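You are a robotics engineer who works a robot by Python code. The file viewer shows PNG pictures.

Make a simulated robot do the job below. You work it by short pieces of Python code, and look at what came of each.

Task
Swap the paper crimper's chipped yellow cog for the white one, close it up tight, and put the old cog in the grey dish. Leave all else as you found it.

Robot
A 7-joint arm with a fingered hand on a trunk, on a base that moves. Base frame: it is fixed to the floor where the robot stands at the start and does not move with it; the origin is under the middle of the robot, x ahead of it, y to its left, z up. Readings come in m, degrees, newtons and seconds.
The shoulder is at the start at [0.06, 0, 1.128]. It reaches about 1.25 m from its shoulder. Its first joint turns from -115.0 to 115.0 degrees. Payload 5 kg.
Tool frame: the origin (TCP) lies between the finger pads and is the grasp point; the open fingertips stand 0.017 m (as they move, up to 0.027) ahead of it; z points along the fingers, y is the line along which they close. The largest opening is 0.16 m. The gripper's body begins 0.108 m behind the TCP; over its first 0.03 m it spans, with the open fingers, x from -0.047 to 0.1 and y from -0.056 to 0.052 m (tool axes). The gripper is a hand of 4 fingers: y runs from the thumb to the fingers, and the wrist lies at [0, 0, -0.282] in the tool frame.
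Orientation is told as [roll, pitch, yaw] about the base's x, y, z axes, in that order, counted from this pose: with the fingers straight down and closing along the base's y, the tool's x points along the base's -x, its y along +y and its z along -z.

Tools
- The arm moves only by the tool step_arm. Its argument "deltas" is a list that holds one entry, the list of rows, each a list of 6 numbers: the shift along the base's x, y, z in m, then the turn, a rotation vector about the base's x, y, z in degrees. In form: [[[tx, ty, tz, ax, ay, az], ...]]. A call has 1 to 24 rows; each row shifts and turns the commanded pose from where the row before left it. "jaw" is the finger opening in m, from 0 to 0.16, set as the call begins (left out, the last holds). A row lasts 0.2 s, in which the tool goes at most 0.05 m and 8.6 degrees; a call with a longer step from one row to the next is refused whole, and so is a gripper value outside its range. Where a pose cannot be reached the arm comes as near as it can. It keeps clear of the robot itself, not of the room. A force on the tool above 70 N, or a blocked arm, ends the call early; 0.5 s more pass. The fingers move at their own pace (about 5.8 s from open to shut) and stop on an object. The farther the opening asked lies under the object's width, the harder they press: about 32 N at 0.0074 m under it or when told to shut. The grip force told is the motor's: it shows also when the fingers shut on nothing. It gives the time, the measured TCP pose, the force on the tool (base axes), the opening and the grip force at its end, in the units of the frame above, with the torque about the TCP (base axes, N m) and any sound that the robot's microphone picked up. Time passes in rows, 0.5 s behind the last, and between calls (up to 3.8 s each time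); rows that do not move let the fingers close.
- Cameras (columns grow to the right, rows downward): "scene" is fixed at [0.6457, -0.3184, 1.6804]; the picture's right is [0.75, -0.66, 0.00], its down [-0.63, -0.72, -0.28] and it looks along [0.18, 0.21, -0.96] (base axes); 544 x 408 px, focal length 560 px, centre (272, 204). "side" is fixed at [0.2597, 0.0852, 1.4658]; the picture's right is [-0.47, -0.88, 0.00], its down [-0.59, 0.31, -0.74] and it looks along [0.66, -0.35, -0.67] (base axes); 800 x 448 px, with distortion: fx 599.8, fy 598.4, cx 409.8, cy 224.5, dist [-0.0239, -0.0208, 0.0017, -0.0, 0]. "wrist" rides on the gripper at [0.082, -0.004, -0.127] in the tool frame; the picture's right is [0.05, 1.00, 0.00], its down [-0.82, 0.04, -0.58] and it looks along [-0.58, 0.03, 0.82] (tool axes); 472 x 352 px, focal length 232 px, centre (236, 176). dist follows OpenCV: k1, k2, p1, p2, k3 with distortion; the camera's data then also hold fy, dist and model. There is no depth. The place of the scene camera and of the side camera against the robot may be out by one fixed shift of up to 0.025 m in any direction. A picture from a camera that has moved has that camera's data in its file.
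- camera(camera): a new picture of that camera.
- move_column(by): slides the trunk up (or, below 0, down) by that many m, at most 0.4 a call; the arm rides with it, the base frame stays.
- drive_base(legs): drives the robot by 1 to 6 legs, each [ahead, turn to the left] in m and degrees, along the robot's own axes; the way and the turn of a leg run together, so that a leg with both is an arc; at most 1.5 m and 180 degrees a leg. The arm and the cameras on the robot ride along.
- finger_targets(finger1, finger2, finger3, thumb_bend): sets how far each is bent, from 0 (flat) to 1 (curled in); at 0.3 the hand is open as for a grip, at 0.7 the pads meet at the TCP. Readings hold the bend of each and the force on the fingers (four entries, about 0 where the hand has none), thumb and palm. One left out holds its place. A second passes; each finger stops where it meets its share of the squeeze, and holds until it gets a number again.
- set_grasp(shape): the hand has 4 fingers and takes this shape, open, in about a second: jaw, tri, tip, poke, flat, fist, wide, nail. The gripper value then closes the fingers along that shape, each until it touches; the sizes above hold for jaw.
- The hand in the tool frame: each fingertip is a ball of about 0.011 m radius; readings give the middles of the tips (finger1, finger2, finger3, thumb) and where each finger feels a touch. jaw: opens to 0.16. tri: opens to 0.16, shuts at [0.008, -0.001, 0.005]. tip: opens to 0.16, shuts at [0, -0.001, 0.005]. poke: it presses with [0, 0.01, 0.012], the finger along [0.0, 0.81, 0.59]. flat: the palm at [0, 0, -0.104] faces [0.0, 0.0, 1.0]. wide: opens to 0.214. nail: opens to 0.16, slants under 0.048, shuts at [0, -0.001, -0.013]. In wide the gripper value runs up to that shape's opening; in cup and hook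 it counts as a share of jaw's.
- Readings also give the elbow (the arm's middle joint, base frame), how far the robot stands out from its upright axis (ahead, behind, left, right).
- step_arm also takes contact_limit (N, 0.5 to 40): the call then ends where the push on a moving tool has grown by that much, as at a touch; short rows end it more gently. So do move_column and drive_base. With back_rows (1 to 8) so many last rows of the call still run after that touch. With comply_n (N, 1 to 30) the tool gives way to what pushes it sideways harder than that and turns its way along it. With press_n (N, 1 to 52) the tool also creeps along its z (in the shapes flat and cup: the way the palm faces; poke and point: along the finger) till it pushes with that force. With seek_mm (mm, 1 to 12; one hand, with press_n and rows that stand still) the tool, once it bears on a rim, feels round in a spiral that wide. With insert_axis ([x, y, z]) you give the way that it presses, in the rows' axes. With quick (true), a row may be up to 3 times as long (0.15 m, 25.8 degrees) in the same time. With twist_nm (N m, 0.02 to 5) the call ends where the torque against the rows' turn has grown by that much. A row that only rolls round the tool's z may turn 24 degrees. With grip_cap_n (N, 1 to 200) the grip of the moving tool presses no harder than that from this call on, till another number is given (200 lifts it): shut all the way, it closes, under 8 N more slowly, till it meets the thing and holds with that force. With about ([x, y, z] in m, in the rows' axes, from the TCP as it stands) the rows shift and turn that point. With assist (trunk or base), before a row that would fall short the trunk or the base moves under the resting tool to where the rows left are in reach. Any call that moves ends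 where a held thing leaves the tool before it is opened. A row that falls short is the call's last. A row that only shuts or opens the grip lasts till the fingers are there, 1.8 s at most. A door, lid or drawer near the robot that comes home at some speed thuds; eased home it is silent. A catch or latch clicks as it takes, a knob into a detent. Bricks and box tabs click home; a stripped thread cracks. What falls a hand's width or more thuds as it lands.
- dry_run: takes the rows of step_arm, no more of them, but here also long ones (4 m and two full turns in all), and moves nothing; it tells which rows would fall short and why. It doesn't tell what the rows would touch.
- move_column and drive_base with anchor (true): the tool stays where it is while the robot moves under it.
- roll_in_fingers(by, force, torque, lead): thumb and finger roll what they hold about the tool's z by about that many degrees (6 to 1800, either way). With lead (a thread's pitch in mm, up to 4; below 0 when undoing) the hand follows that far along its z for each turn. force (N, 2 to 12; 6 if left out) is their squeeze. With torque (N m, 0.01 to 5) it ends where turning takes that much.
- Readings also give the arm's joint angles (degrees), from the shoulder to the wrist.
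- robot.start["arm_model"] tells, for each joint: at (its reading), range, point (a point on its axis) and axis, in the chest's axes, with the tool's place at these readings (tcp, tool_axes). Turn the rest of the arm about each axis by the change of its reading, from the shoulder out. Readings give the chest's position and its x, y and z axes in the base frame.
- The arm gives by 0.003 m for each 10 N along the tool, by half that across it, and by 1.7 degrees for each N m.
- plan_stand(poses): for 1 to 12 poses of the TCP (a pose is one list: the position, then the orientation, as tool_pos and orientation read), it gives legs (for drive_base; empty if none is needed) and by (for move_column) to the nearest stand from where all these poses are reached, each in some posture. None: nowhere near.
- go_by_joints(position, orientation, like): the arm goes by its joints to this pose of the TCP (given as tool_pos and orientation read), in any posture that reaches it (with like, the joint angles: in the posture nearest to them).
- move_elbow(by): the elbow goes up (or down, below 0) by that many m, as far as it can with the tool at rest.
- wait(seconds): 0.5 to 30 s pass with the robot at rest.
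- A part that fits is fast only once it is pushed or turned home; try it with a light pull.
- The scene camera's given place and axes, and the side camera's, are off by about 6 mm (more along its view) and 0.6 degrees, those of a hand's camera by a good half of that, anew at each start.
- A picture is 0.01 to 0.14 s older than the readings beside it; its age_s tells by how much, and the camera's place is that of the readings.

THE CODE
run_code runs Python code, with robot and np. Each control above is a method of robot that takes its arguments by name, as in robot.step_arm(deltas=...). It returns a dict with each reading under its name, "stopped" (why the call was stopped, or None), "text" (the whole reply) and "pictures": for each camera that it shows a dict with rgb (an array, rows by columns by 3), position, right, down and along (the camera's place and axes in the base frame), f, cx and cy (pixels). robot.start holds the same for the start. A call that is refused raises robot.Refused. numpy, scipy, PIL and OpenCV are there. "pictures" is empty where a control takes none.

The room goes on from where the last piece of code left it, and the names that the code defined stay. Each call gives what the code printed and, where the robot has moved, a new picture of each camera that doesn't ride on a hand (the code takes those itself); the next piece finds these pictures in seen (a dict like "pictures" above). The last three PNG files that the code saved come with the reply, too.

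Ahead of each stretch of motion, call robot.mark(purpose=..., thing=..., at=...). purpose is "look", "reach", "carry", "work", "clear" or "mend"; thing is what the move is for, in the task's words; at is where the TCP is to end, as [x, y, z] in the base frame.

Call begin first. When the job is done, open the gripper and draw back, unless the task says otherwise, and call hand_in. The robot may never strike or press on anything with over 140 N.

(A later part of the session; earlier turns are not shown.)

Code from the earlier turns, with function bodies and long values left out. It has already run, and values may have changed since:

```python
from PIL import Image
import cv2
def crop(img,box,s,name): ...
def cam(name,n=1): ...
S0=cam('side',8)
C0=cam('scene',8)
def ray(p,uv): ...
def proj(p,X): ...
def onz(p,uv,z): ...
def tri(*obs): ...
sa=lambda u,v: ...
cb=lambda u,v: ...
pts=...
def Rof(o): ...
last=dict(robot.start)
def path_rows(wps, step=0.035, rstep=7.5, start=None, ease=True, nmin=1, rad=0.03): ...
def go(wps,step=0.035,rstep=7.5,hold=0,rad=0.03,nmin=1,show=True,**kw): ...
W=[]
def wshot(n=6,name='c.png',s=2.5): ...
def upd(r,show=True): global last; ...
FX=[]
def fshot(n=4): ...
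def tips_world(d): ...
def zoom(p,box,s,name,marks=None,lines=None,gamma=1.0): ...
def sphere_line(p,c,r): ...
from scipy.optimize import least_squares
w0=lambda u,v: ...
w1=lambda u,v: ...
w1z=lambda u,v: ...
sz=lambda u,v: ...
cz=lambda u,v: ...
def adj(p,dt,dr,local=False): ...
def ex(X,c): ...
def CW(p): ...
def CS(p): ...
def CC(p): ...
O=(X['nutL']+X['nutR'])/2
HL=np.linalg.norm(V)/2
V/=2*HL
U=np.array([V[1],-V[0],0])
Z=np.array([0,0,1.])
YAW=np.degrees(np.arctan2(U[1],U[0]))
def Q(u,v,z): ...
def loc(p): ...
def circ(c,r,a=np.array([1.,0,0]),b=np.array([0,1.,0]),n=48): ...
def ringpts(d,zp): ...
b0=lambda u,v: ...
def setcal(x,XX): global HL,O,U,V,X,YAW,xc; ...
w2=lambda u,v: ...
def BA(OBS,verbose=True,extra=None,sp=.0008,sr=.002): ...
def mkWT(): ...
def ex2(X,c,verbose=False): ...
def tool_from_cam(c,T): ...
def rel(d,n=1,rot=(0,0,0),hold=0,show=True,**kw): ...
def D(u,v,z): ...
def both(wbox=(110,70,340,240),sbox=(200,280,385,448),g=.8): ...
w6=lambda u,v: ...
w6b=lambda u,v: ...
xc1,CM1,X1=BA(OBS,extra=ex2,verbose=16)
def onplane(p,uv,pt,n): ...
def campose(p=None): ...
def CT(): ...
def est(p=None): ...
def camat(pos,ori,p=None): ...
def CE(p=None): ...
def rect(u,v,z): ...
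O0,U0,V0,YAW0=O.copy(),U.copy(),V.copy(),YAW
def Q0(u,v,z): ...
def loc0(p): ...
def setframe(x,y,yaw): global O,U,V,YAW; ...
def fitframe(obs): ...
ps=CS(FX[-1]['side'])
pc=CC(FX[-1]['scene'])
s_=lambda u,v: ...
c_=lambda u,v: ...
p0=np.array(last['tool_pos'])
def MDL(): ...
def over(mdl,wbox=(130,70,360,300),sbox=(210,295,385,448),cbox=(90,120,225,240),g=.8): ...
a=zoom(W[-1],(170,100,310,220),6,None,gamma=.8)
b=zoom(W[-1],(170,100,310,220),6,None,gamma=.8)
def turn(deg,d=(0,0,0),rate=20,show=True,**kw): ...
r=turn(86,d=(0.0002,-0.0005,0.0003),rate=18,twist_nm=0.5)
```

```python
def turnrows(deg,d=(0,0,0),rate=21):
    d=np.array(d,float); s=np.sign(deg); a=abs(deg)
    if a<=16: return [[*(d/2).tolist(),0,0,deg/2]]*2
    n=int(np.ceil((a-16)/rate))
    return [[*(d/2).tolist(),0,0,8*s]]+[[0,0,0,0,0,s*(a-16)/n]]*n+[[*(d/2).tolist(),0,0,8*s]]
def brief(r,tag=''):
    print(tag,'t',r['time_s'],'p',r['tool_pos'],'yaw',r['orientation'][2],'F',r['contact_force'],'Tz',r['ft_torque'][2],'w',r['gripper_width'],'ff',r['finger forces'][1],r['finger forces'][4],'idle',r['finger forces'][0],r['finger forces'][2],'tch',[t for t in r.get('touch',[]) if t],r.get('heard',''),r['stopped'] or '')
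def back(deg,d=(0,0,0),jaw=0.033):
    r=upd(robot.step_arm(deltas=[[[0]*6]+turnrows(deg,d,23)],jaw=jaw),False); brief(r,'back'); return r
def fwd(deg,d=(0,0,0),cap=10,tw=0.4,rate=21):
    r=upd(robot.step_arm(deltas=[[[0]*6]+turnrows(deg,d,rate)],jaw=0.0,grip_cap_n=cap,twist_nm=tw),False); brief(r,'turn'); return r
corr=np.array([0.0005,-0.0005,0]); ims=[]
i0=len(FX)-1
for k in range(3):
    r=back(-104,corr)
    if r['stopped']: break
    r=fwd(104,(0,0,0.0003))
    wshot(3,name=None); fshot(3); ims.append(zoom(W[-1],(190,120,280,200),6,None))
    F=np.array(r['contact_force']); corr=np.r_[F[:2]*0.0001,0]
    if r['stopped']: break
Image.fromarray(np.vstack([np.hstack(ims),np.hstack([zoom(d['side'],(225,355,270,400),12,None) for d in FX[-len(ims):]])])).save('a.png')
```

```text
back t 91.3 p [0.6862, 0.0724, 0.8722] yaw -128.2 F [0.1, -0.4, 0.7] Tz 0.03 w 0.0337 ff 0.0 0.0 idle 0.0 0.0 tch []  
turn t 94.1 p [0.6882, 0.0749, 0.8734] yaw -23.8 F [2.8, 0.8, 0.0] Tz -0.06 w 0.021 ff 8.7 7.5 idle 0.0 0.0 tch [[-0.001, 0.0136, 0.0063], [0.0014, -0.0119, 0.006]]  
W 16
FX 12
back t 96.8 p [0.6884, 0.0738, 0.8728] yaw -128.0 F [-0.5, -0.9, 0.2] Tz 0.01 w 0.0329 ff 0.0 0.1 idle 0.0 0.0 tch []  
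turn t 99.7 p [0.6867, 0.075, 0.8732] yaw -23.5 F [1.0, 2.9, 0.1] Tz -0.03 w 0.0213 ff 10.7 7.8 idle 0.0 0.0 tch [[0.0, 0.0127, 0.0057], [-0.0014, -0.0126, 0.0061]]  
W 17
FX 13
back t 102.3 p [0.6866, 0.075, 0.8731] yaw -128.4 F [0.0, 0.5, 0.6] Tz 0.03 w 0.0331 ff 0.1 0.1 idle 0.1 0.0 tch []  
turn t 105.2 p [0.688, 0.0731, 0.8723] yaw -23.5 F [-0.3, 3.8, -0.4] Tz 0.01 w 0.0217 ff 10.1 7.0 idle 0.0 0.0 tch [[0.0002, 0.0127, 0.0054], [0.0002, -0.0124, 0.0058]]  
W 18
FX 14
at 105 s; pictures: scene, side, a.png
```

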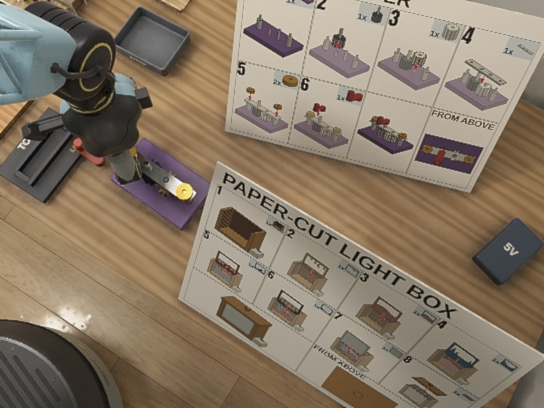

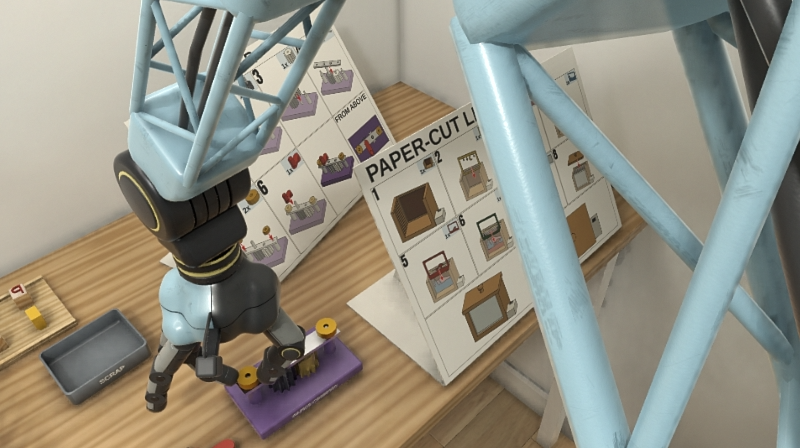

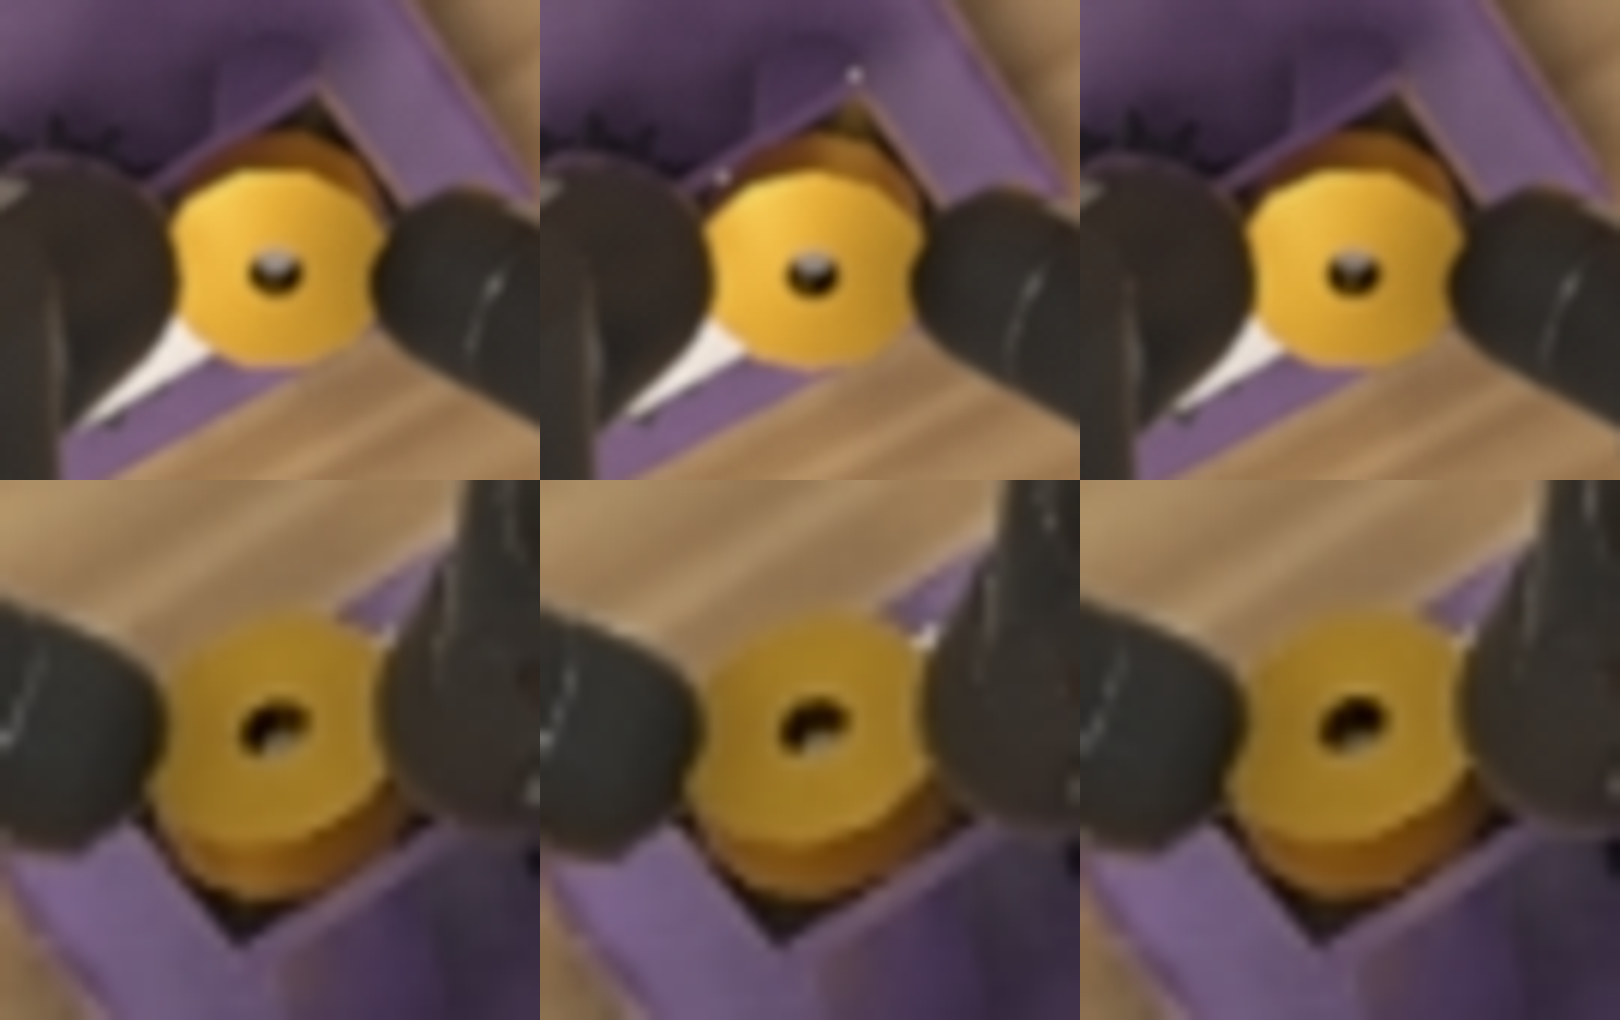

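```python
from scipy.ndimage import map_coordinates, gaussian_filter
def samp(img,uv): return np.stack([map_coordinates(img[...,c],[uv[...,1]-.5,uv[...,0]-.5],order=1,mode='nearest') for c in range(img.shape[2])],-1)
def edge_offsets(img,uv,nrm,rng=2.5):
    # offset along the normal of the strongest colour edge, and its strength
    t=np.arange(-rng,rng+.01,.125); a=samp(img,uv[:,None]+(t[None,:,None]+.7)*nrm[:,None])-samp(img,uv[:,None]+(t[None,:,None]-.7)*nrm[:,None])
    g=np.linalg.norm(a,axis=-1); g=gaussian_filter(g,(0,2.5)); i=g.argmax(1); ok=(i>0)&(i<len(t)-1)
    i=np.clip(i,1,len(t)-2); n=np.arange(len(i)); y0,y1,y2=g[n,i-1],g[n,i],g[n,i+1]
    off=t[i]+.125*np.clip(.5*(y0-y2)/(y0-2*y1+y2-1e-9),-1,1)
    return off,y1*ok
def edgefit(fn,x0,sig,imgs,rngs=(3,2,1.5),minE=10,ps=.3):
    # fn(x) -> list of (image key, Nx2 polyline); Gaussian prior sig about x0
    x=np.array(x0,float); sig=np.array(sig,float); imgs={k:np.asarray(v,float) for k,v in imgs.items()}
    for rng in rngs:
        T=[]
        for k,uv in fn(x):
            tg=np.gradient(uv,axis=0); nr=np.c_[tg[:,1],-tg[:,0]]; nr/=np.linalg.norm(nr,axis=1)[:,None]
            off,e=edge_offsets(imgs[k],uv,nr,rng); h,w=imgs[k].shape[:2]
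            ok=(e>minE)&(uv[:,0]>3)&(uv[:,0]<w-3)&(uv[:,1]>3)&(uv[:,1]<h-3)
            T.append((uv+off[:,None]*nr,nr,ok))
        def res(y): return np.concatenate([(((uv-t)*nr).sum(1))[ok]/ps for (k,uv),(t,nr,ok) in zip(fn(y),T)]+[2*(y-x0)/sig])
        s=least_squares(res,x,x_scale=sig,loss='cauchy',f_scale=1.5); x=s.x
    rr=res(x)[:-len(x)]*ps
    return x,(len(rr),round(float(np.median(np.abs(rr))),2))
def arc(c,r,a0=0,a1=360,n=40):
    t=np.radians(np.linspace(a0,a1,n))[:,None]; return np.array(c)+r*(np.cos(t)*U+np.sin(t)*V)
for i in range(11,15):
    p=CS(FX[i]['side'])
    x,q=edgefit(lambda x:[('s',proj(p,arc(Q(0,HL+x[1],x[0]),x[2],-60,10))),('s',proj(p,arc(Q(0,HL+x[1],x[0]),x[2],100,200)))],[.8665,0,.0128],[.005,.002,.001],{'s':p['rgb']},rngs=(2,1.5)); print(i,x,q)
def seg(a,b,n=20): return np.linspace(a,b,n)
def toolfit(p,segs,dz=.002):
    pos,ori=est(p)
    f=lambda x:[('w',proj(camat(pos+x[:3],ori+x[3:]),s)) for s in segs]
    x,q=edgefit(f,np.zeros(6),[.004,.004,dz,.15,.15,.3],{'w':p['rgb']},rngs=(4,2.5,1.5)); return pos+x[:3],ori+x[3:],q
for i in range(15,19):
    p=W[i]; T=CT()
    x,q=edgefit(lambda x:[('w',proj(T,circ([x[0],x[1],0.006],x[2])[j])) for j in (list(range(-8,-1))+list(range(0,7)),list(range(17,31)))],[0,0,.0128],[.003,.003,.001],{'w':p['rgb']}); print(i,x,q,est(p)[0])
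```

```text
11 [0.8676 0.0003 0.0126] (78, 0.09)
12 [0.8678 0.0002 0.0126] (76, 0.11)
13 [0.868  0.0003 0.0126] (78, 0.09)
14 [0.8685 0.0003 0.0126] (78, 0.09)
15 [ 0.0012 -0.0005  0.0128] (28, 0.2) [0.6889 0.073  0.8737]
16 [ 0.0003 -0.0004  0.0128] (28, 0.17) [0.6874 0.0744 0.873 ]
17 [-0.0001 -0.0007  0.0127] (27, 0.2) [0.6867 0.0746 0.873 ]
18 [ 0.0002 -0.0006  0.0128] (27, 0.18) [0.688  0.0731 0.8726]
at 105 s; pictures: none, as the robot has not moved
```

```python
import time; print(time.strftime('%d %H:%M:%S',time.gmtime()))
def nutz(side,z0,d=None):
    p=CS((d or FX[-1])['side']); v=HL*side
    x,q=edgefit(lambda x:[('s',proj(p,arc(Q(0,v+x[1],x[0]),x[2],-60,10))),('s',proj(p,arc(Q(0,v+x[1],x[0]),x[2],100,200)))],[z0,0,.0126],[.005,.002,.0005],{'s':p['rgb']},rngs=(2,1.5)); return x,q
def nut_tool(z,p=None,x0=(0,0)):
    p=p or W[-1]; T=CT()
    x,q=edgefit(lambda x:[('w',proj(T,circ([x[0],x[1],z],x[2])[j])) for j in (list(range(-8,-1))+list(range(0,7)),list(range(17,31)))],[*x0,.0127],[.003,.003,.0004],{'w':p['rgb']}); return x,q
zt=0.8685; ims=[]
def Ftool(r): return np.array(r['contact_force'])@Rof(r['orientation'])
corr=np.array([0,0.0004,0])
for k in range(4):
    r=back(-104,corr)
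    if r['stopped']: break
    r=fwd(104,(0,0,0.0014))
    wshot(3,name=None); fshot(3); ims.append(zoom(W[-1],(190,120,280,200),4,None))
    x,q=nutz(1,zt+.0003); zt=x[0]; e=est()[0]; print('   nut',x,q,'tool',loc(e),nut_tool(e[2]-zt+.001))
    F=np.array(r['contact_force']); corr=np.r_[F[:2]*0.0001,np.clip(0.8732-e[2],-.0012,0)]
    if r['stopped'] or F[2]>-1.0: break
Image.fromarray(np.vstack([np.hstack(ims),np.hstack([zoom(d['side'],(225,355,270,400),8,None) for d in FX[-len(ims):]])])).save('a.png')
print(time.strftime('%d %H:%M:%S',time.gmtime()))
```

```text
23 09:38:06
back t 107.9 p [0.6868, 0.0748, 0.8711] yaw -128.4 F [0.1, -0.3, 0.4] Tz 0.0 w 0.0319 ff 0.3 0.0 idle 0.1 0.1 tch []  
turn t 111.0 p [0.686, 0.074, 0.8724] yaw -23.7 F [-1.8, 1.8, -0.3] Tz -0.02 w 0.0224 ff 7.7 6.5 idle 0.1 0.1 tch [[-0.0008, 0.0134, 0.0059], [0.001, -0.0125, 0.0051]]  
W 19
FX 15
   nut [0.8686 0.0004 0.0126] (77, 0.07) tool [-0.0001  0.056   0.8728] (array([-0.0013, -0.0003,  0.0128]), (28, 0.17))
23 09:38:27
at 111 s; pictures: scene, side, a.png
```

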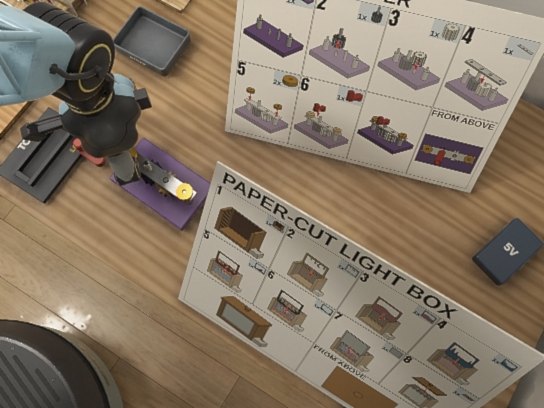

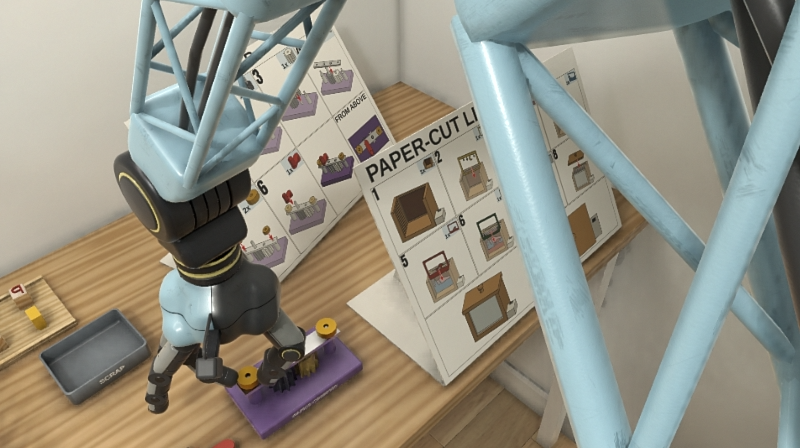

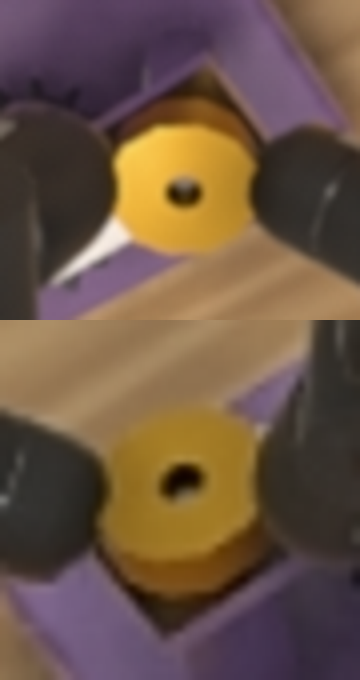

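```python
def centre_corr(r,e,zt):
    x,q=nut_tool(e[2]-zt+.001); F=np.array(r['contact_force'])
    c=0.6*(Rof(r['orientation'])@np.array([x[0],x[1]+0.0004,0]))+np.r_[F[:2]*0.00006,0]
    return np.clip(c,-.0012,.0012),x
NS=5
def unscrew(side,n,deg,ztf):
    global zt,NS
    ims=[]; r=last
    for k in range(n):
        e=est()[0]; corr,x=centre_corr(r,e,zt); corr[2]=np.clip(max(0.8732,zt+0.0012)-e[2],-.002,.0015)
        r=back(-deg,corr)
        if r['stopped']: break
        rows=[[0]*6]+turnrows(deg,(0,0,0.0003)); rows[-1][2]+=0.0015
        r=upd(robot.step_arm(deltas=[rows],jaw=0.0,grip_cap_n=10,twist_nm=0.4),False); brief(r,'turn'); NS+=1
        wshot(3,name=None); fshot(3); ims.append(zoom(W[-1],(190,120,280,200),3,None))
        z,q=ztf(zt+.0004); dz=z-zt; zt=z; e=est()[0]; print('   stroke',NS,'nut top',round(z,4),q,'tool',loc(e),nut_tool(e[2]-zt+.001))
        if r['stopped'] or dz>0.0011 or r.get('heard'): break
    return ims
def ztL(z0): x,q=nutz(1,z0); return x[0],q
ims=unscrew(1,6,104,ztL)
Image.fromarray(np.vstack([np.hstack(ims),np.hstack([zoom(d['side'],(225,355,270,400),6,None) for d in FX[-len(ims):]])])).save('a.png')
```

```text
back t 113.7 p [0.688, 0.0729, 0.8761] yaw -128.0 F [0.6, 0.1, -0.2] Tz 0.01 w 0.0328 ff 0.0 0.0 idle 0.0 0.0 tch []  
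turn t 116.6 p [0.6876, 0.0734, 0.8744] yaw -23.4 F [0.5, 2.4, -0.8] Tz -0.02 w 0.0215 ff 8.7 5.7 idle 0.0 0.0 tch [[0.0012, 0.0119, 0.008], [-0.001, -0.013, 0.0075]]  
W 20
FX 16
   stroke 6 nut top 0.869 (78, 0.11) tool [0.0017 0.0554 0.8755] (array([ 0.0002, -0.0006,  0.0127]), (28, 0.15))
back t 119.4 p [0.687, 0.0727, 0.8735] yaw -128.2 F [-0.1, 0.2, -0.4] Tz 0.0 w 0.0339 ff 0.0 0.0 idle 0.1 0.0 tch []  
turn t 122.3 p [0.6873, 0.0735, 0.8762] yaw -23.7 F [2.3, 1.1, -2.4] Tz 0.01 w 0.0217 ff 7.6 5.2 idle 0.0 0.1 tch [[-0.0001, 0.0119, 0.0076], [-0.0003, -0.0124, 0.0076]]  
W 21
FX 17
   stroke 7 nut top 0.8693 (76, 0.06) tool [0.0018 0.0554 0.8765] (array([ 0.0002, -0.001 ,  0.0128]), (28, 0.14))
back t 125.0 p [0.688, 0.0751, 0.8762] yaw -128.3 F [0.3, 0.8, 0.2] Tz 0.0 w 0.0319 ff 0.0 0.0 idle 0.1 0.0 tch []  
turn t 127.6 p [0.6877, 0.0746, 0.8765] yaw -23.7 F [-0.7, -0.8, -2.3] Tz 0.02 w 0.0201 ff 8.0 8.4 idle 0.1 0.0 tch [[-0.0013, 0.0123, 0.0065], [0.0015, -0.0134, 0.0069]]  
W 22
FX 18
   stroke 8 nut top 0.8695 (75, 0.12) tool [0.0017 0.0553 0.8758] (array([-0.0003, -0.0003,  0.0129]), (28, 0.16))
back t 130.3 p [0.6877, 0.0739, 0.8736] yaw -128.2 F [0.3, -0.2, -0.2] Tz 0.0 w 0.0332 ff 0.0 0.1 idle 0.1 0.1 tch []  
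turn t 133.2 p [0.6882, 0.0746, 0.8758] yaw -23.5 F [0.5, -0.7, -0.2] Tz -0.03 w 0.0204 ff 8.6 8.5 idle 0.0 0.0 tch [[0.0013, 0.0126, 0.0061], [-0.0007, -0.0131, 0.0059]]  
W 23
FX 19
   stroke 9 nut top 0.8716 (76, 0.1) tool [0.0019 0.0559 0.8756] (array([-0.0001, -0.0009,  0.0128]), (28, 0.14))
at 133 s; pictures: scene, side, a.png
```

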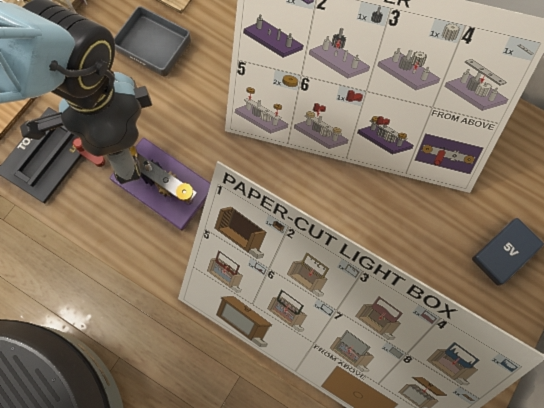

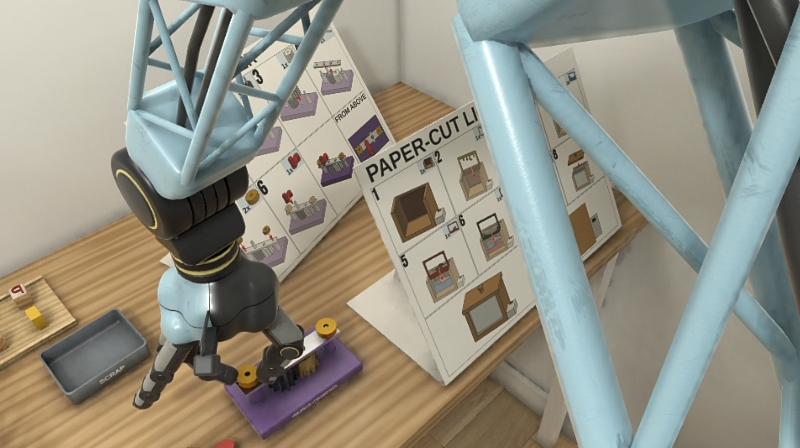

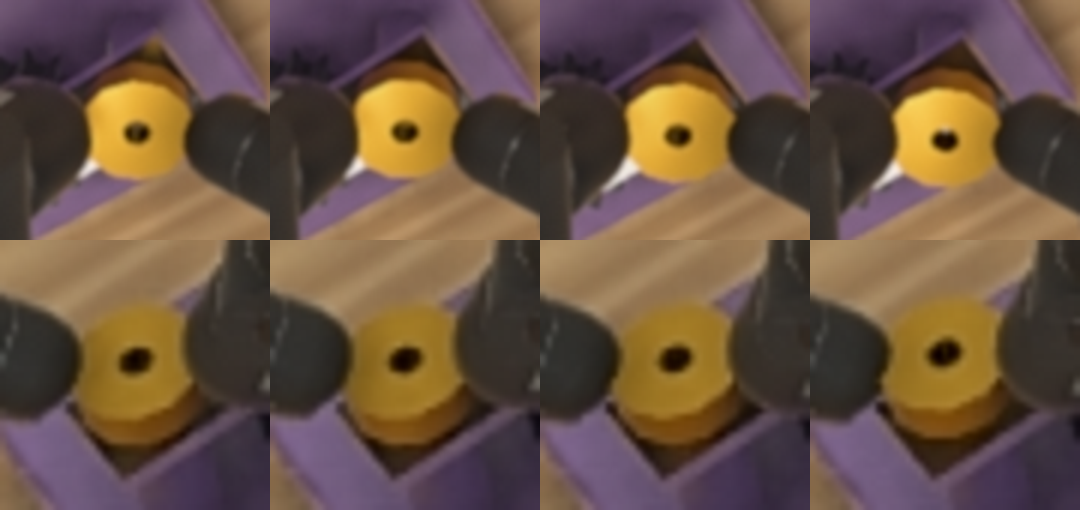

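```python
ps=CS(S0); pc=CC(C0)
for k in ('dFL','dFR','dBR','dBL','signLB_TL','signLB_BL','signPC_BL'): print(k,loc0(tri((ps,pts[k][0]),(pc,pts[k][1]))[0]))
print('PC top left',loc0(tri((ps,(124.5,122.5)),(CM1[0],(262/2.5,735/2.5)))[0]))
def ortho(p,z,u0=-.17,u1=.35,v0=-.2,v1=.45,res=.0006):
    vv,uu=np.meshgrid(np.arange(v1,v0,-res),np.arange(u1,u0,-res))
    Xw=O0+uu[...,None]*U0+vv[...,None]*V0+Z*z
    uv=proj(p,Xw.reshape(-1,3)).reshape(*uu.shape,2).astype(np.float32)-.5
    im=cv2.remap(p['rgb'],uv[...,0],uv[...,1],cv2.INTER_CUBIC)
    for u in np.arange(np.ceil(u0/.05)*.05,u1,.05):
        y=int((u1-u)/res); cv2.line(im,(0,y),(im.shape[1],y),(0,255,255),1); cv2.putText(im,'%.2f'%u,(0,y),0,.45,(255,255,255))
    for v in np.arange(np.ceil(v0/.05)*.05,v1,.05):
        x=int((v1-v)/res); cv2.line(im,(x,0),(x,im.shape[0]),(0,255,255),1); cv2.putText(im,'%.2f'%v,(x,12),0,.45,(255,255,255))
    return im
Image.fromarray(ortho(CM1[0],.801)).save('a.png')
```

```text
dFL [0.171  0.2187 0.8262]
dFR [0.1723 0.114  0.8278]
dBR [0.2585 0.1186 0.8248]
dBL [0.2553 0.2227 0.8219]
signLB_TL [ 0.0184 -0.1257  1.0646]
signLB_BL [-0.1293 -0.1196  0.808 ]
signPC_BL [ 0.1403 -0.031   0.8054]
PC top left [ 0.3389 -0.0041  1.0355]
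at 133 s; pictures: a.png
```

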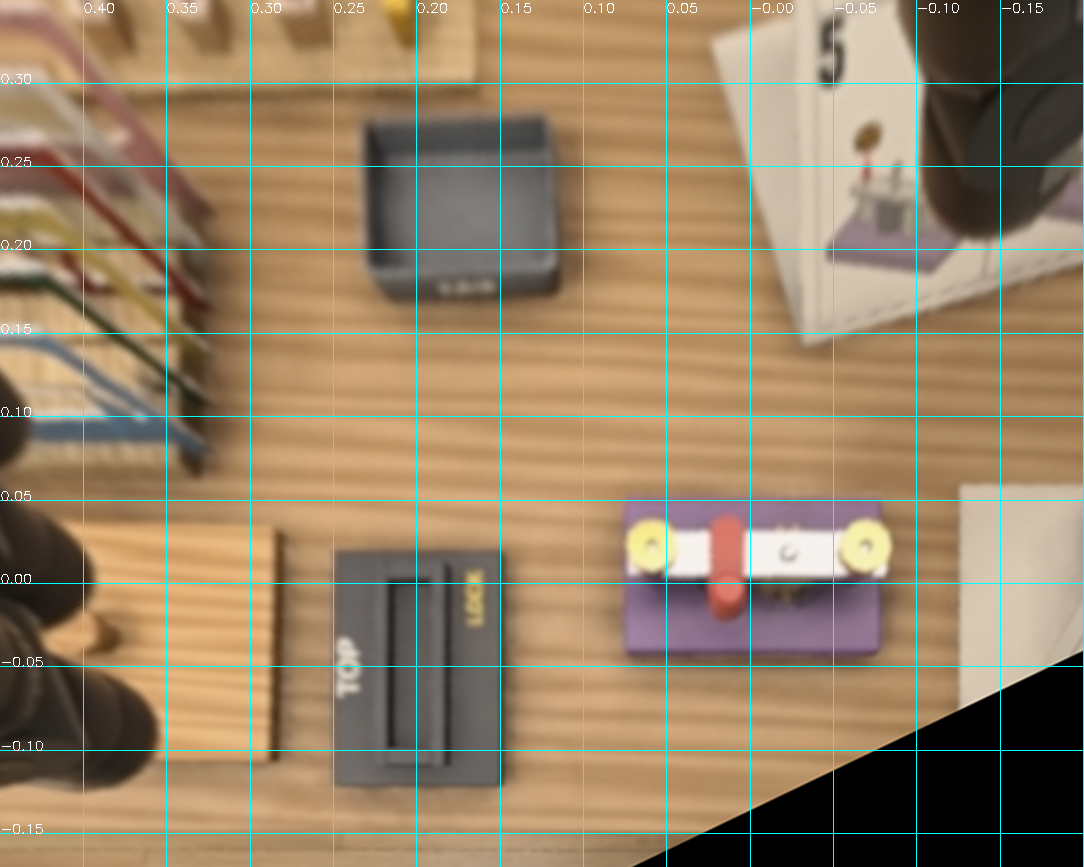

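```python
NP1=Q0(0.068,0.135,0.8185); NP2=Q0(0.123,0.135,0.8185)
robot.mark(purpose='carry',thing='left nut of the paper crimper',at=NP1.tolist())
def run(rows,show=True,**kw):
    while rows:
        r=upd(robot.step_arm(deltas=[rows[:24]],**kw),show); rows=rows[24:]
        if r['stopped']: break
    return r
def liftgo(wp,pre=(.003,.005),step=0.022,rad=0.02,**kw):
    p0,o0=est(); 
    rows=[[0,0,d,0,0,0] for d in pre]+path_rows(wp,step=step,rad=rad,start=(p0+Z*sum(pre),o0)); return run(rows,**kw)
def up(z): p=est()[0]; return np.array([p[0],p[1],z])
def atz(p,z): return np.array([p[0],p[1],z])
r=liftgo([(up(0.905),None),(atz(NP1,0.895),[0,0,YAW0-5]),(atz(NP1,0.832),[0,0,YAW0])])
wshot(name='a.png',s=2); fshot(); print(est(),loc0(est()[0]))
```

```text
t 136.0 pos [0.7182, 0.1635, 0.8325] ori [0.4, -0.2, 16.7] F [0.0, 0.1, -1.0] T [0.0, -0.06, 0.01] w 0.0204 g 10.2 ff [0.1, 8.7, 0.1, 0.0, 8.5, 0.1] stop None
    {'touch': [None, [0.0015, 0.0119, 0.006], None, [-0.0003, -0.0128, 0.0067]]}
W 24
FX 20
(array([0.7188, 0.164 , 0.833 ]), array([ 0.3945, -0.2811, 16.7012])) [0.0674 0.1355 0.833 ]
at 136 s; pictures: scene, side, a.png
```

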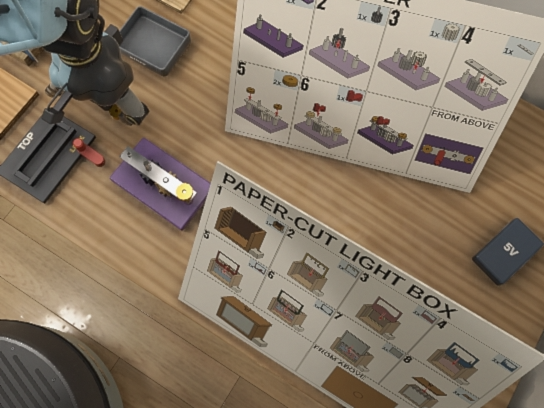

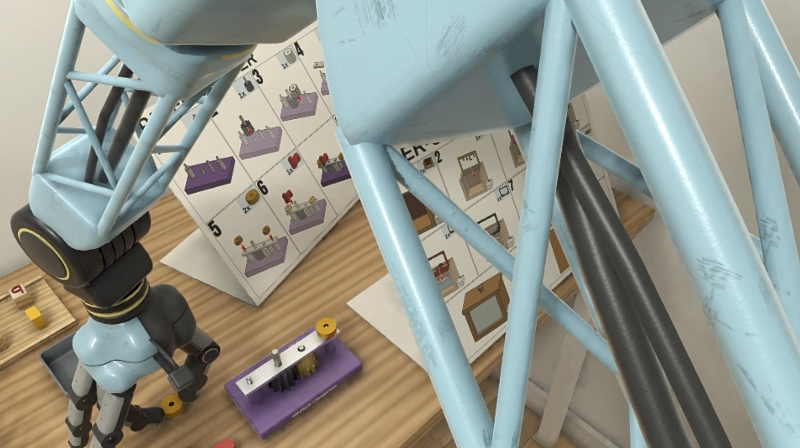

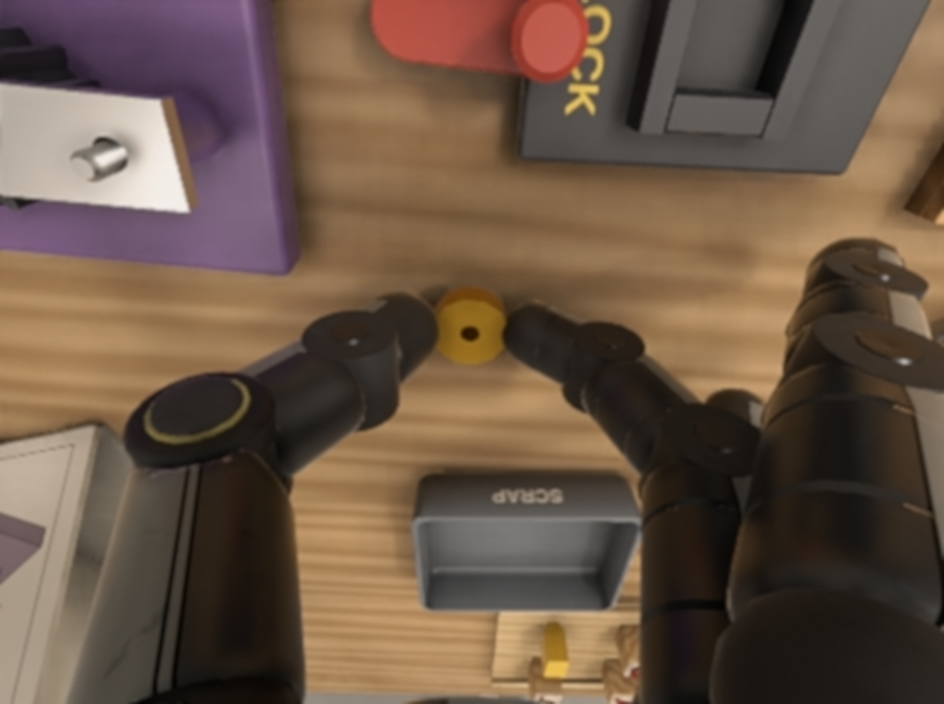

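```python
o=est()[1]
rows=[[0,0,dz,-o[0]/5,-o[1]/5,0] for dz in (-.005,-.004,-.003,-.002,-.0015)]
r=upd(robot.step_arm(deltas=[rows],contact_limit=2.0))
robot.mark(purpose='clear',thing='left nut of the paper crimper',at=atz(NP1,0.9).tolist())
r=rel([0,0,0],jaw=0.034)
wshot(name=None); fshot(); print(r['fingertips'])
zoom(W[-1],(0,40,472,352),3,'a.png',gamma=.7); zoom(FX[-1]['side'],(30,240,380,448),4,'b.png',gamma=.7); zoom(FX[19]['side'],(120,170,470,448),4,'c.png',gamma=.7);
```

```text
t 137.7 pos [0.7185, 0.1638, 0.8189] ori [0.0, 0.2, 16.7] F [0.5, 1.2, 1.9] T [-0.06, -0.02, -0.01] w 0.0205 g 10.3 ff [0.0, 8.9, 0.0, 0.1, 10.2, 0.0] stop stopped in row 5: the force on the tool changed by as much as was asked; the commanded pose now lies on the row's line, as far along as the tool got
    {'touch': [None, [0.0004, 0.0118, 0.0061], None, [-0.001, -0.0141, 0.0072]], 'stopped in row 5': "the force on the tool changed by as much as was asked; the commanded pose now lies on the row's line, as far along as the tool got"}
t 139.2 pos [0.7185, 0.1637, 0.8189] ori [0.1, 0.2, 16.7] F [-0.7, 0.8, 0.0] T [0.01, -0.04, 0.01] w 0.0352 g 7.9 ff [0.0, 0.2, 0.0, 0.0, 0.2, 0.0] stop None
    {'mean force': [0.21, 0.35, 0.56], 'touch': [None, [-0.005, 0.0272, 0.0194], None, None]}
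W 25
FX 21
[[0.0297, 0.1173, -0.008], [-0.0001, 0.0278, 0.0062], [-0.0307, 0.1217, -0.0132], [-0.0011, -0.03, 0.0036]]
at 139 s; pictures: scene, side, a.png, b.png, c.png
```

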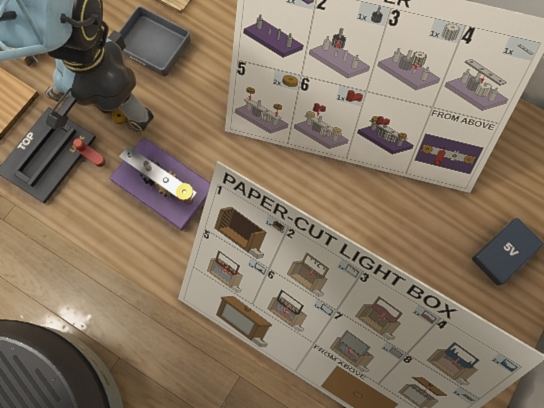

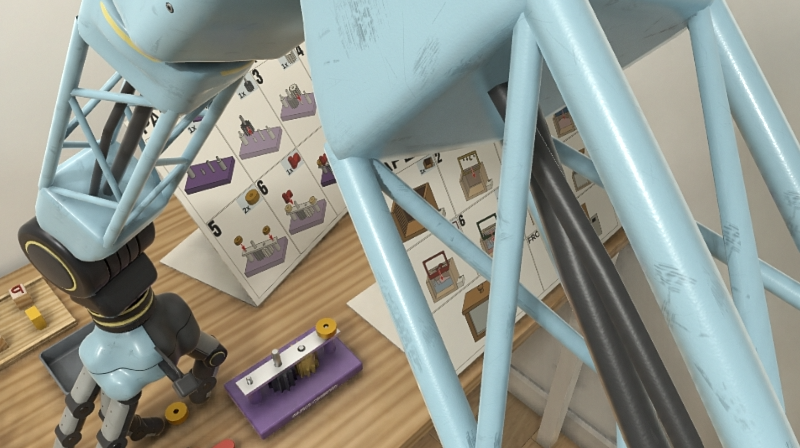

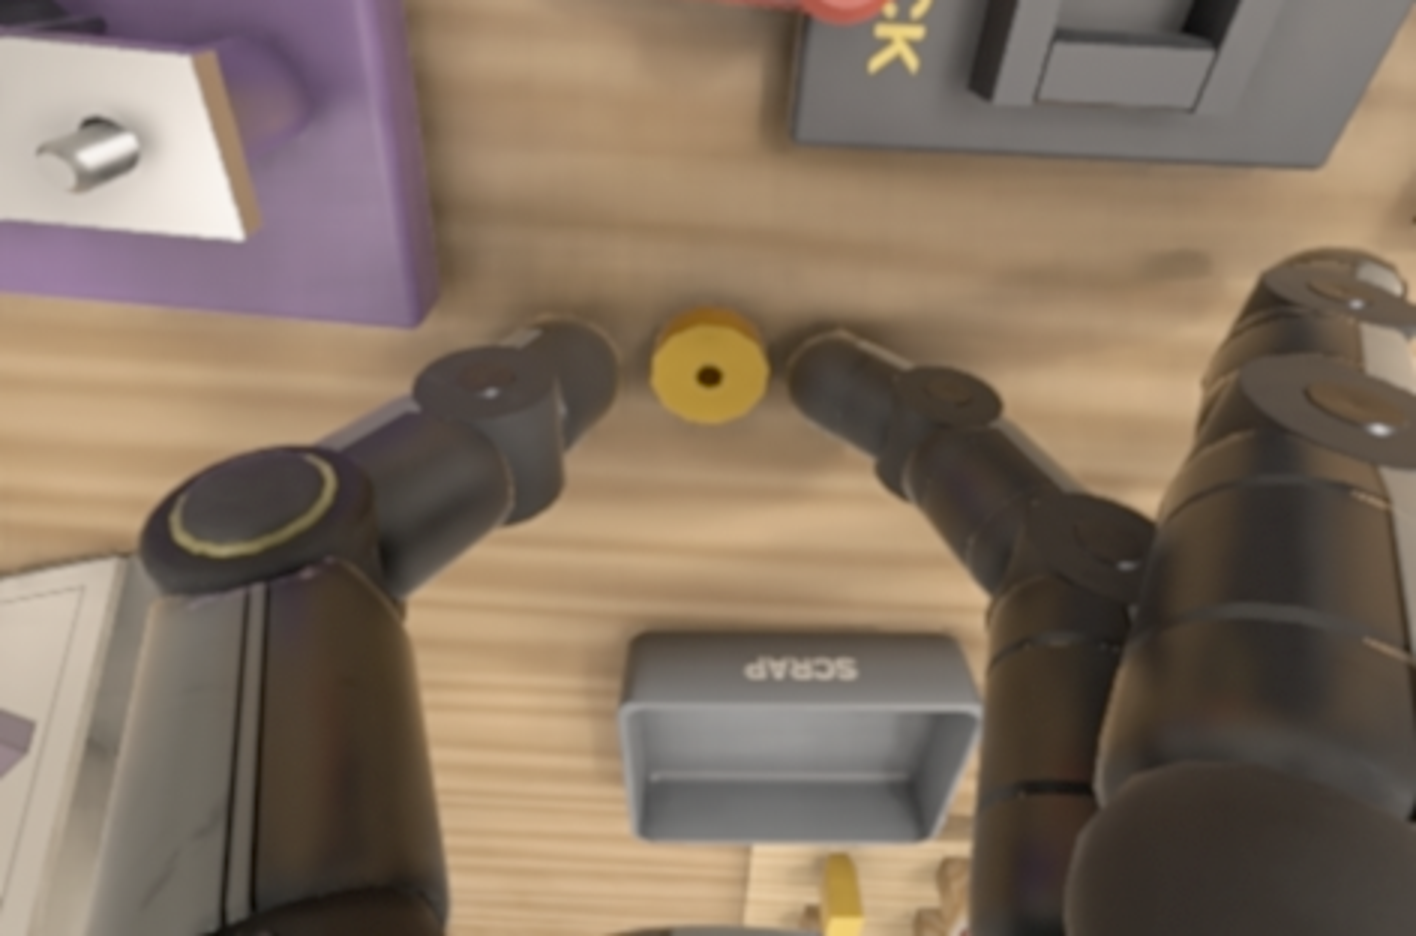

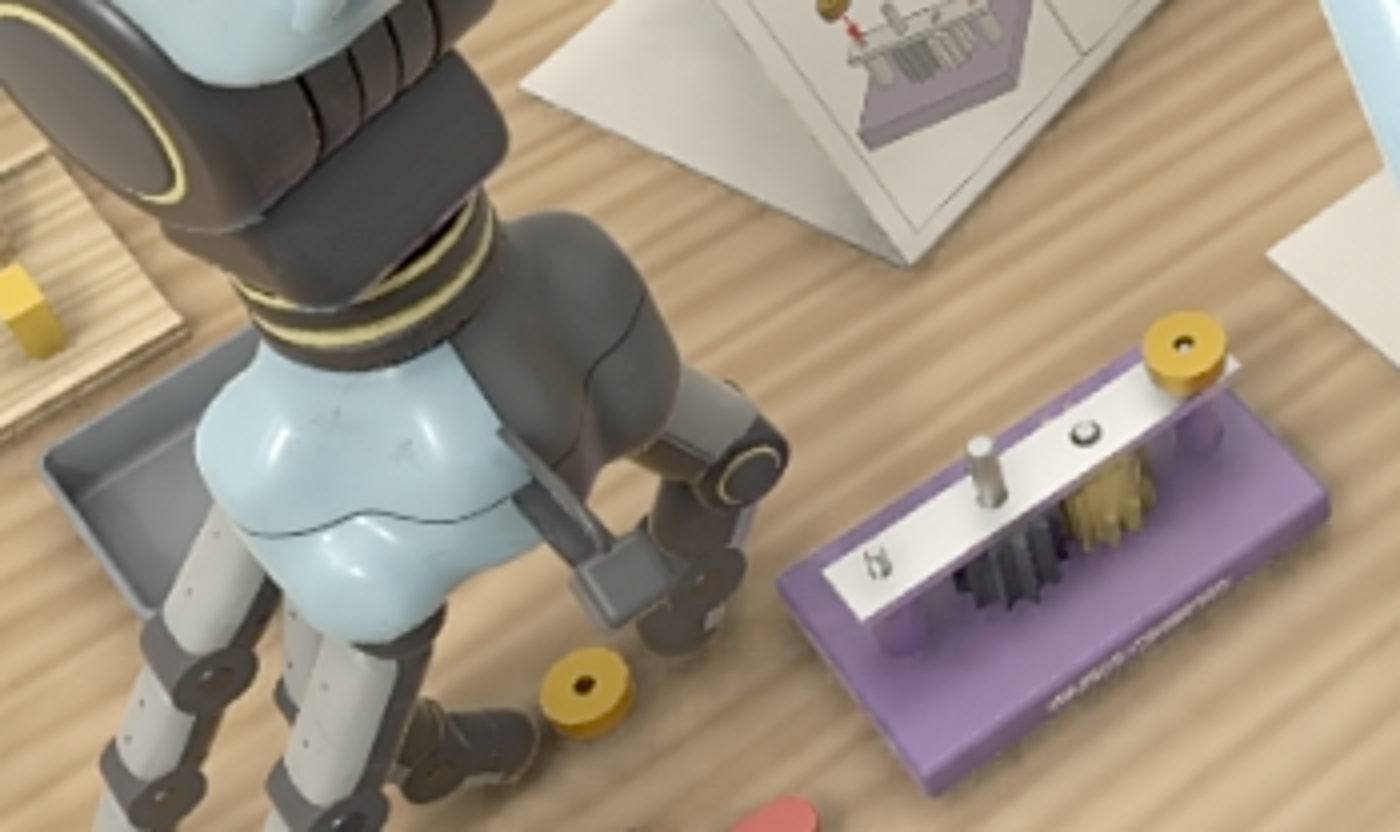

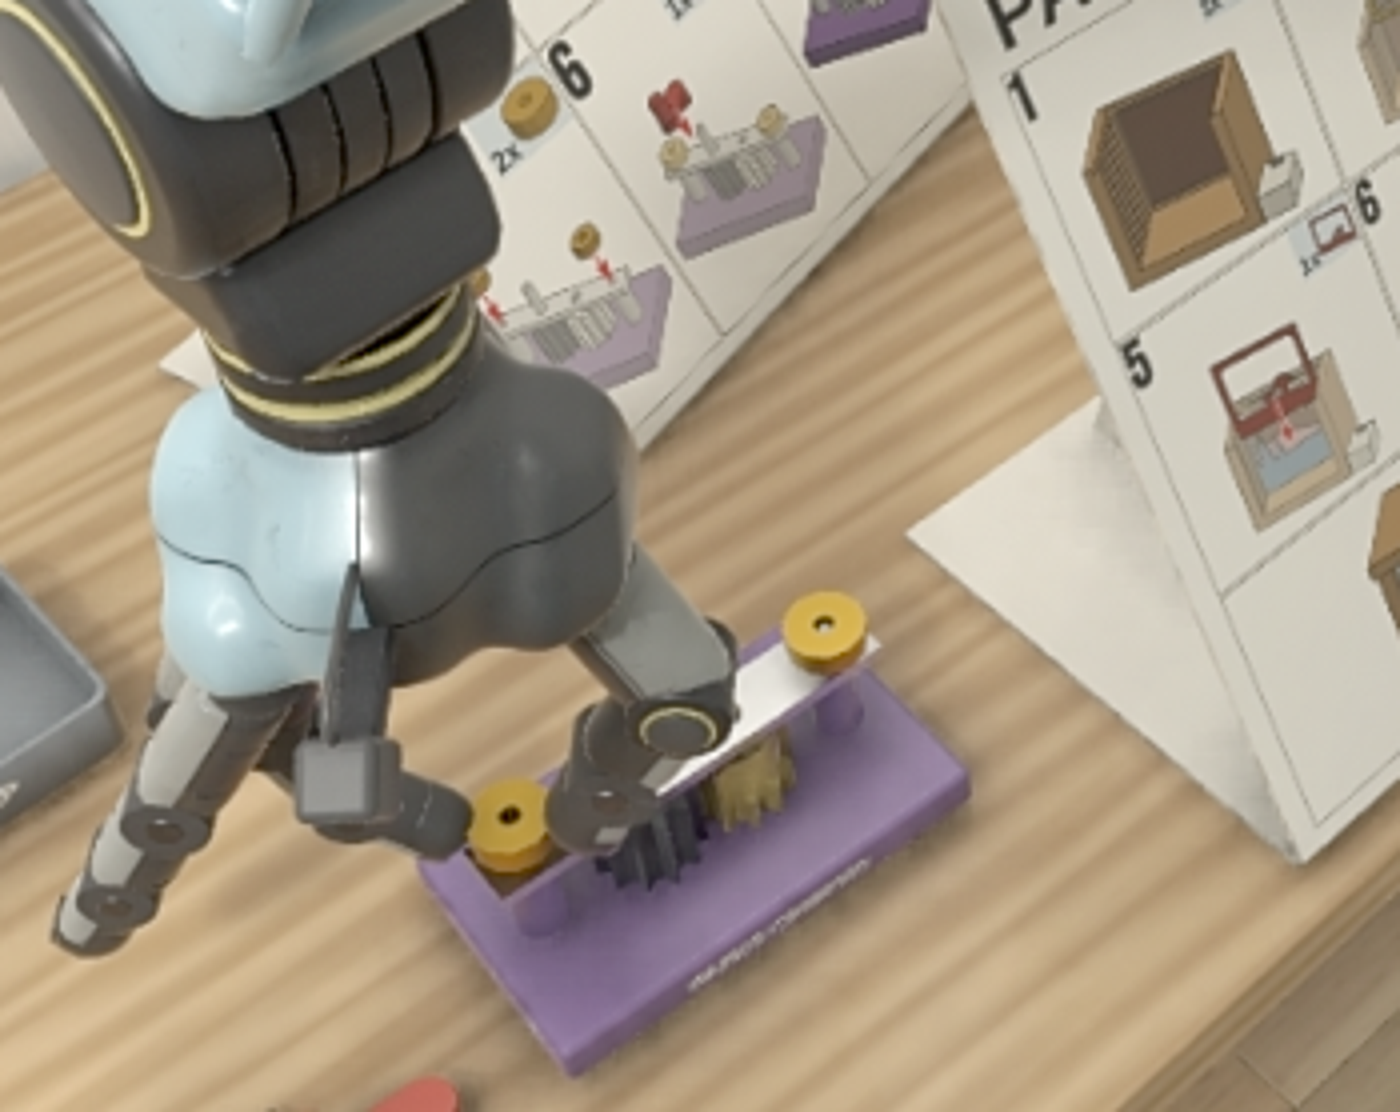

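```python
pw=CE(); ps=CS(FX[-1]['side']); pos,ori=est(); R=Rof(ori)
a_=lambda u,v:(u/3,40+v/3); b_=lambda u,v:(30+u/4,240+v/4)
for k,(a,b) in {'thKnuckle':(a_(253,503),b_(751,474)),'thDistal':(a_(487,378),b_(708,578)),'f1mid':(a_(1357,407),b_(212,672)),'f1dist':(a_(1340,290),b_(165,797)),'f2dist':(a_(945,391),b_(437,773)),'nut':(a_(709,375),b_(584,684)),'stud':(a_(55,171),b_(874,554))}.items():
    Xp,e=tri((pw,a),(ps,b)); print(k,(Xp-pos)@R,e,loc0(Xp),loc(Xp))
def hand_spheres():
    S=[]
    def cap(a,b,r,n=6): S.extend([(*p,r) for p in np.linspace(a,b,n)])
    cap([0,-.03,.004],[0,-.047,-.008],.015); cap([0,-.047,-.008],[0,-.076,-.042],.016); cap([-.008,-.076,-.042],[.008,-.076,-.042],.018,3); cap([0,-.076,-.042],[0,-.036,-.115],.017)
    for x in (-.03,0,.03):
        cap([x,.035,-.115],[x,.082,-.06],.015); cap([x,.082,-.06],[x,.125,-.013],.014); cap([x,.07,-.052],[x,.094,.005],.013)
        cap([x,.032,-.12],[x,.03,-.145],.021,3)
    cap([-.012,-.034,-.125],[.012,-.034,-.125],.024,3); cap([-.012,-.03,-.145],[.012,-.03,-.145],.024,3); cap([-.02,0,-.135],[.02,0,-.135],.03,3)
    cap([-.045,0,-.125],[-.045,0,-.14],.016,2)
    cap([.04,-.004,-.13],[.088,-.004,-.135],.017); cap([0,0,-.16],[0,0,-.21],.031); cap([0,0,-.235],[0,0,-.285],.052,3)
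    return np.array(S)
HS=hand_spheres()
d=FX[19]; p=CS(d['side']); R=Rof(d['ori'])
zoom(p,(120,130,470,448),3.5,'a.png',lines=[sphere_line(p,d['tool_pos']+R@s[:3],s[3]) for s in HS[::2]])
A=Q0(-0.131,-0.123,0.801); B=Q0(0.0205,-0.123,1.067)
SIGN=np.array([A+(B-A)*t-V0*s+U0*k for t in np.linspace(0,1,100) for s in np.linspace(0,.15,30) for k in (0,.006)])
A2=Q0(0.14,-0.029,0.801); B2=Q0(0.30,0.005,1.065); dd=(Q0(.19,-.2,0)-Q0(.14,-.029,0)); dd/=np.linalg.norm(dd)
SIGN2=np.array([A2+(B2-A2)*t+dd*s for t in np.linspace(0,1,100) for s in np.linspace(0,.2,40)])
from scipy.spatial import cKDTree
K1,K2=cKDTree(SIGN),cKDTree(SIGN2)
def clear(pos,ori):
    Pw=pos+HS[:,:3]@Rof(ori).T; out=[]
    for K in (K1,K2):
        c=K.query(Pw)[0]-HS[:,3]; i=c.argmin(); out.append((round(c[i],3),HS[i,:3].round(3).tolist()))
    return out
print(loc0(Q(0,-HL,0)))
for y in range(-170,0,10): print(y,clear(Q(0,-HL,.874),[0,0,y]))
p=CS(S0); zoom(p,(100,0,500,448),2.5,'b.png',lines=[proj(p,[A,B]),proj(p,[A2,B2]),proj(p,[A2,A2+dd*.2])]);
for uv in [(175,310),(100,100)]: print(loc0(onz(CM1[1],np.array(uv)/2.5,.802)))
```

```text
thKnuckle [ 0.0136 -0.064  -0.0522] [0.0004, 0.0004] [0.0532 0.0711 0.8711] [0.0427 0.0705 0.8711]
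thDistal [ 0.0083 -0.043  -0.0123] [0.0008, 0.0008] [0.0586 0.0921 0.8312] [0.0469 0.0917 0.8312]
f1mid [ 0.0228  0.0737 -0.0769] [0.0264, 0.0264] [0.0452 0.2089 0.8961] [0.0272 0.2076 0.8961]
f1dist [ 0.0257  0.0944 -0.0496] [0.0264, 0.0264] [0.0424 0.2296 0.8689] [0.0233 0.2281 0.8689]
f2dist [ 0.0097  0.0458 -0.0106] [0.0005, 0.0005] [0.058  0.1809 0.8298] [0.0415 0.1804 0.8298]
nut [ 0.002 -0.     0.004] [0.0, 0.0] [0.0653 0.1351 0.815 ] [0.0513 0.135  0.815 ]
stud [ 0.0559 -0.0773 -0.0431] [0.0005, 0.0005] [0.0108 0.0582 0.8622] [0.0011 0.0553 0.8622]
[ 0.0037 -0.0518  0.    ]
-170 [(np.float64(-0.008), [-0.03, 0.073, -0.071]), (np.float64(0.135), [0.0, -0.03, 0.004])]
-160 [(np.float64(-0.001), [-0.03, 0.063, -0.082]), (np.float64(0.134), [0.03, 0.094, 0.005])]
-150 [(np.float64(0.004), [-0.03, 0.054, -0.093]), (np.float64(0.119), [0.03, 0.094, 0.005])]
-140 [(np.float64(0.009), [-0.03, 0.044, -0.104]), (np.float64(0.105), [0.03, 0.094, 0.005])]
-130 [(np.float64(0.008), [-0.03, 0.031, -0.132]), (np.float64(0.092), [0.03, 0.094, 0.005])]
-120 [(np.float64(0.008), [-0.03, 0.03, -0.145]), (np.float64(0.078), [0.03, 0.125, -0.013])]
-110 [(np.float64(0.01), [-0.03, 0.03, -0.145]), (np.float64(0.064), [0.03, 0.125, -0.013])]
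-100 [(np.float64(0.013), [-0.03, 0.03, -0.145]), (np.float64(0.053), [0.03, 0.125, -0.013])]
-90 [(np.float64(0.012), [-0.045, 0.0, -0.14]), (np.float64(0.045), [0.03, 0.125, -0.013])]
-80 [(np.float64(0.011), [-0.045, 0.0, -0.14]), (np.float64(0.04), [0.03, 0.125, -0.013])]
-70 [(np.float64(0.012), [-0.045, 0.0, -0.14]), (np.float64(0.042), [0.03, 0.125, -0.013])]
-60 [(np.float64(0.015), [-0.045, 0.0, -0.14]), (np.float64(0.043), [0.0, 0.125, -0.013])]
-50 [(np.float64(0.016), [-0.008, -0.076, -0.042]), (np.float64(0.04), [-0.03, 0.125, -0.013])]
-40 [(np.float64(0.006), [-0.008, -0.076, -0.042]), (np.float64(0.045), [-0.03, 0.125, -0.013])]
-30 [(np.float64(-0.0), [-0.008, -0.076, -0.042]), (np.float64(0.059), [-0.03, 0.125, -0.013])]
-20 [(np.float64(0.0), [0.008, -0.076, -0.042]), (np.float64(0.075), [-0.03, 0.094, 0.005])]
-10 [(np.float64(0.002), [0.008, -0.076, -0.042]), (np.float64(0.089), [-0.03, 0.094, 0.005])]
[ 0.0483 -0.2093  0.802 ]
[-0.0508 -0.2075  0.802 ]
at 139 s; pictures: a.png, b.png
```

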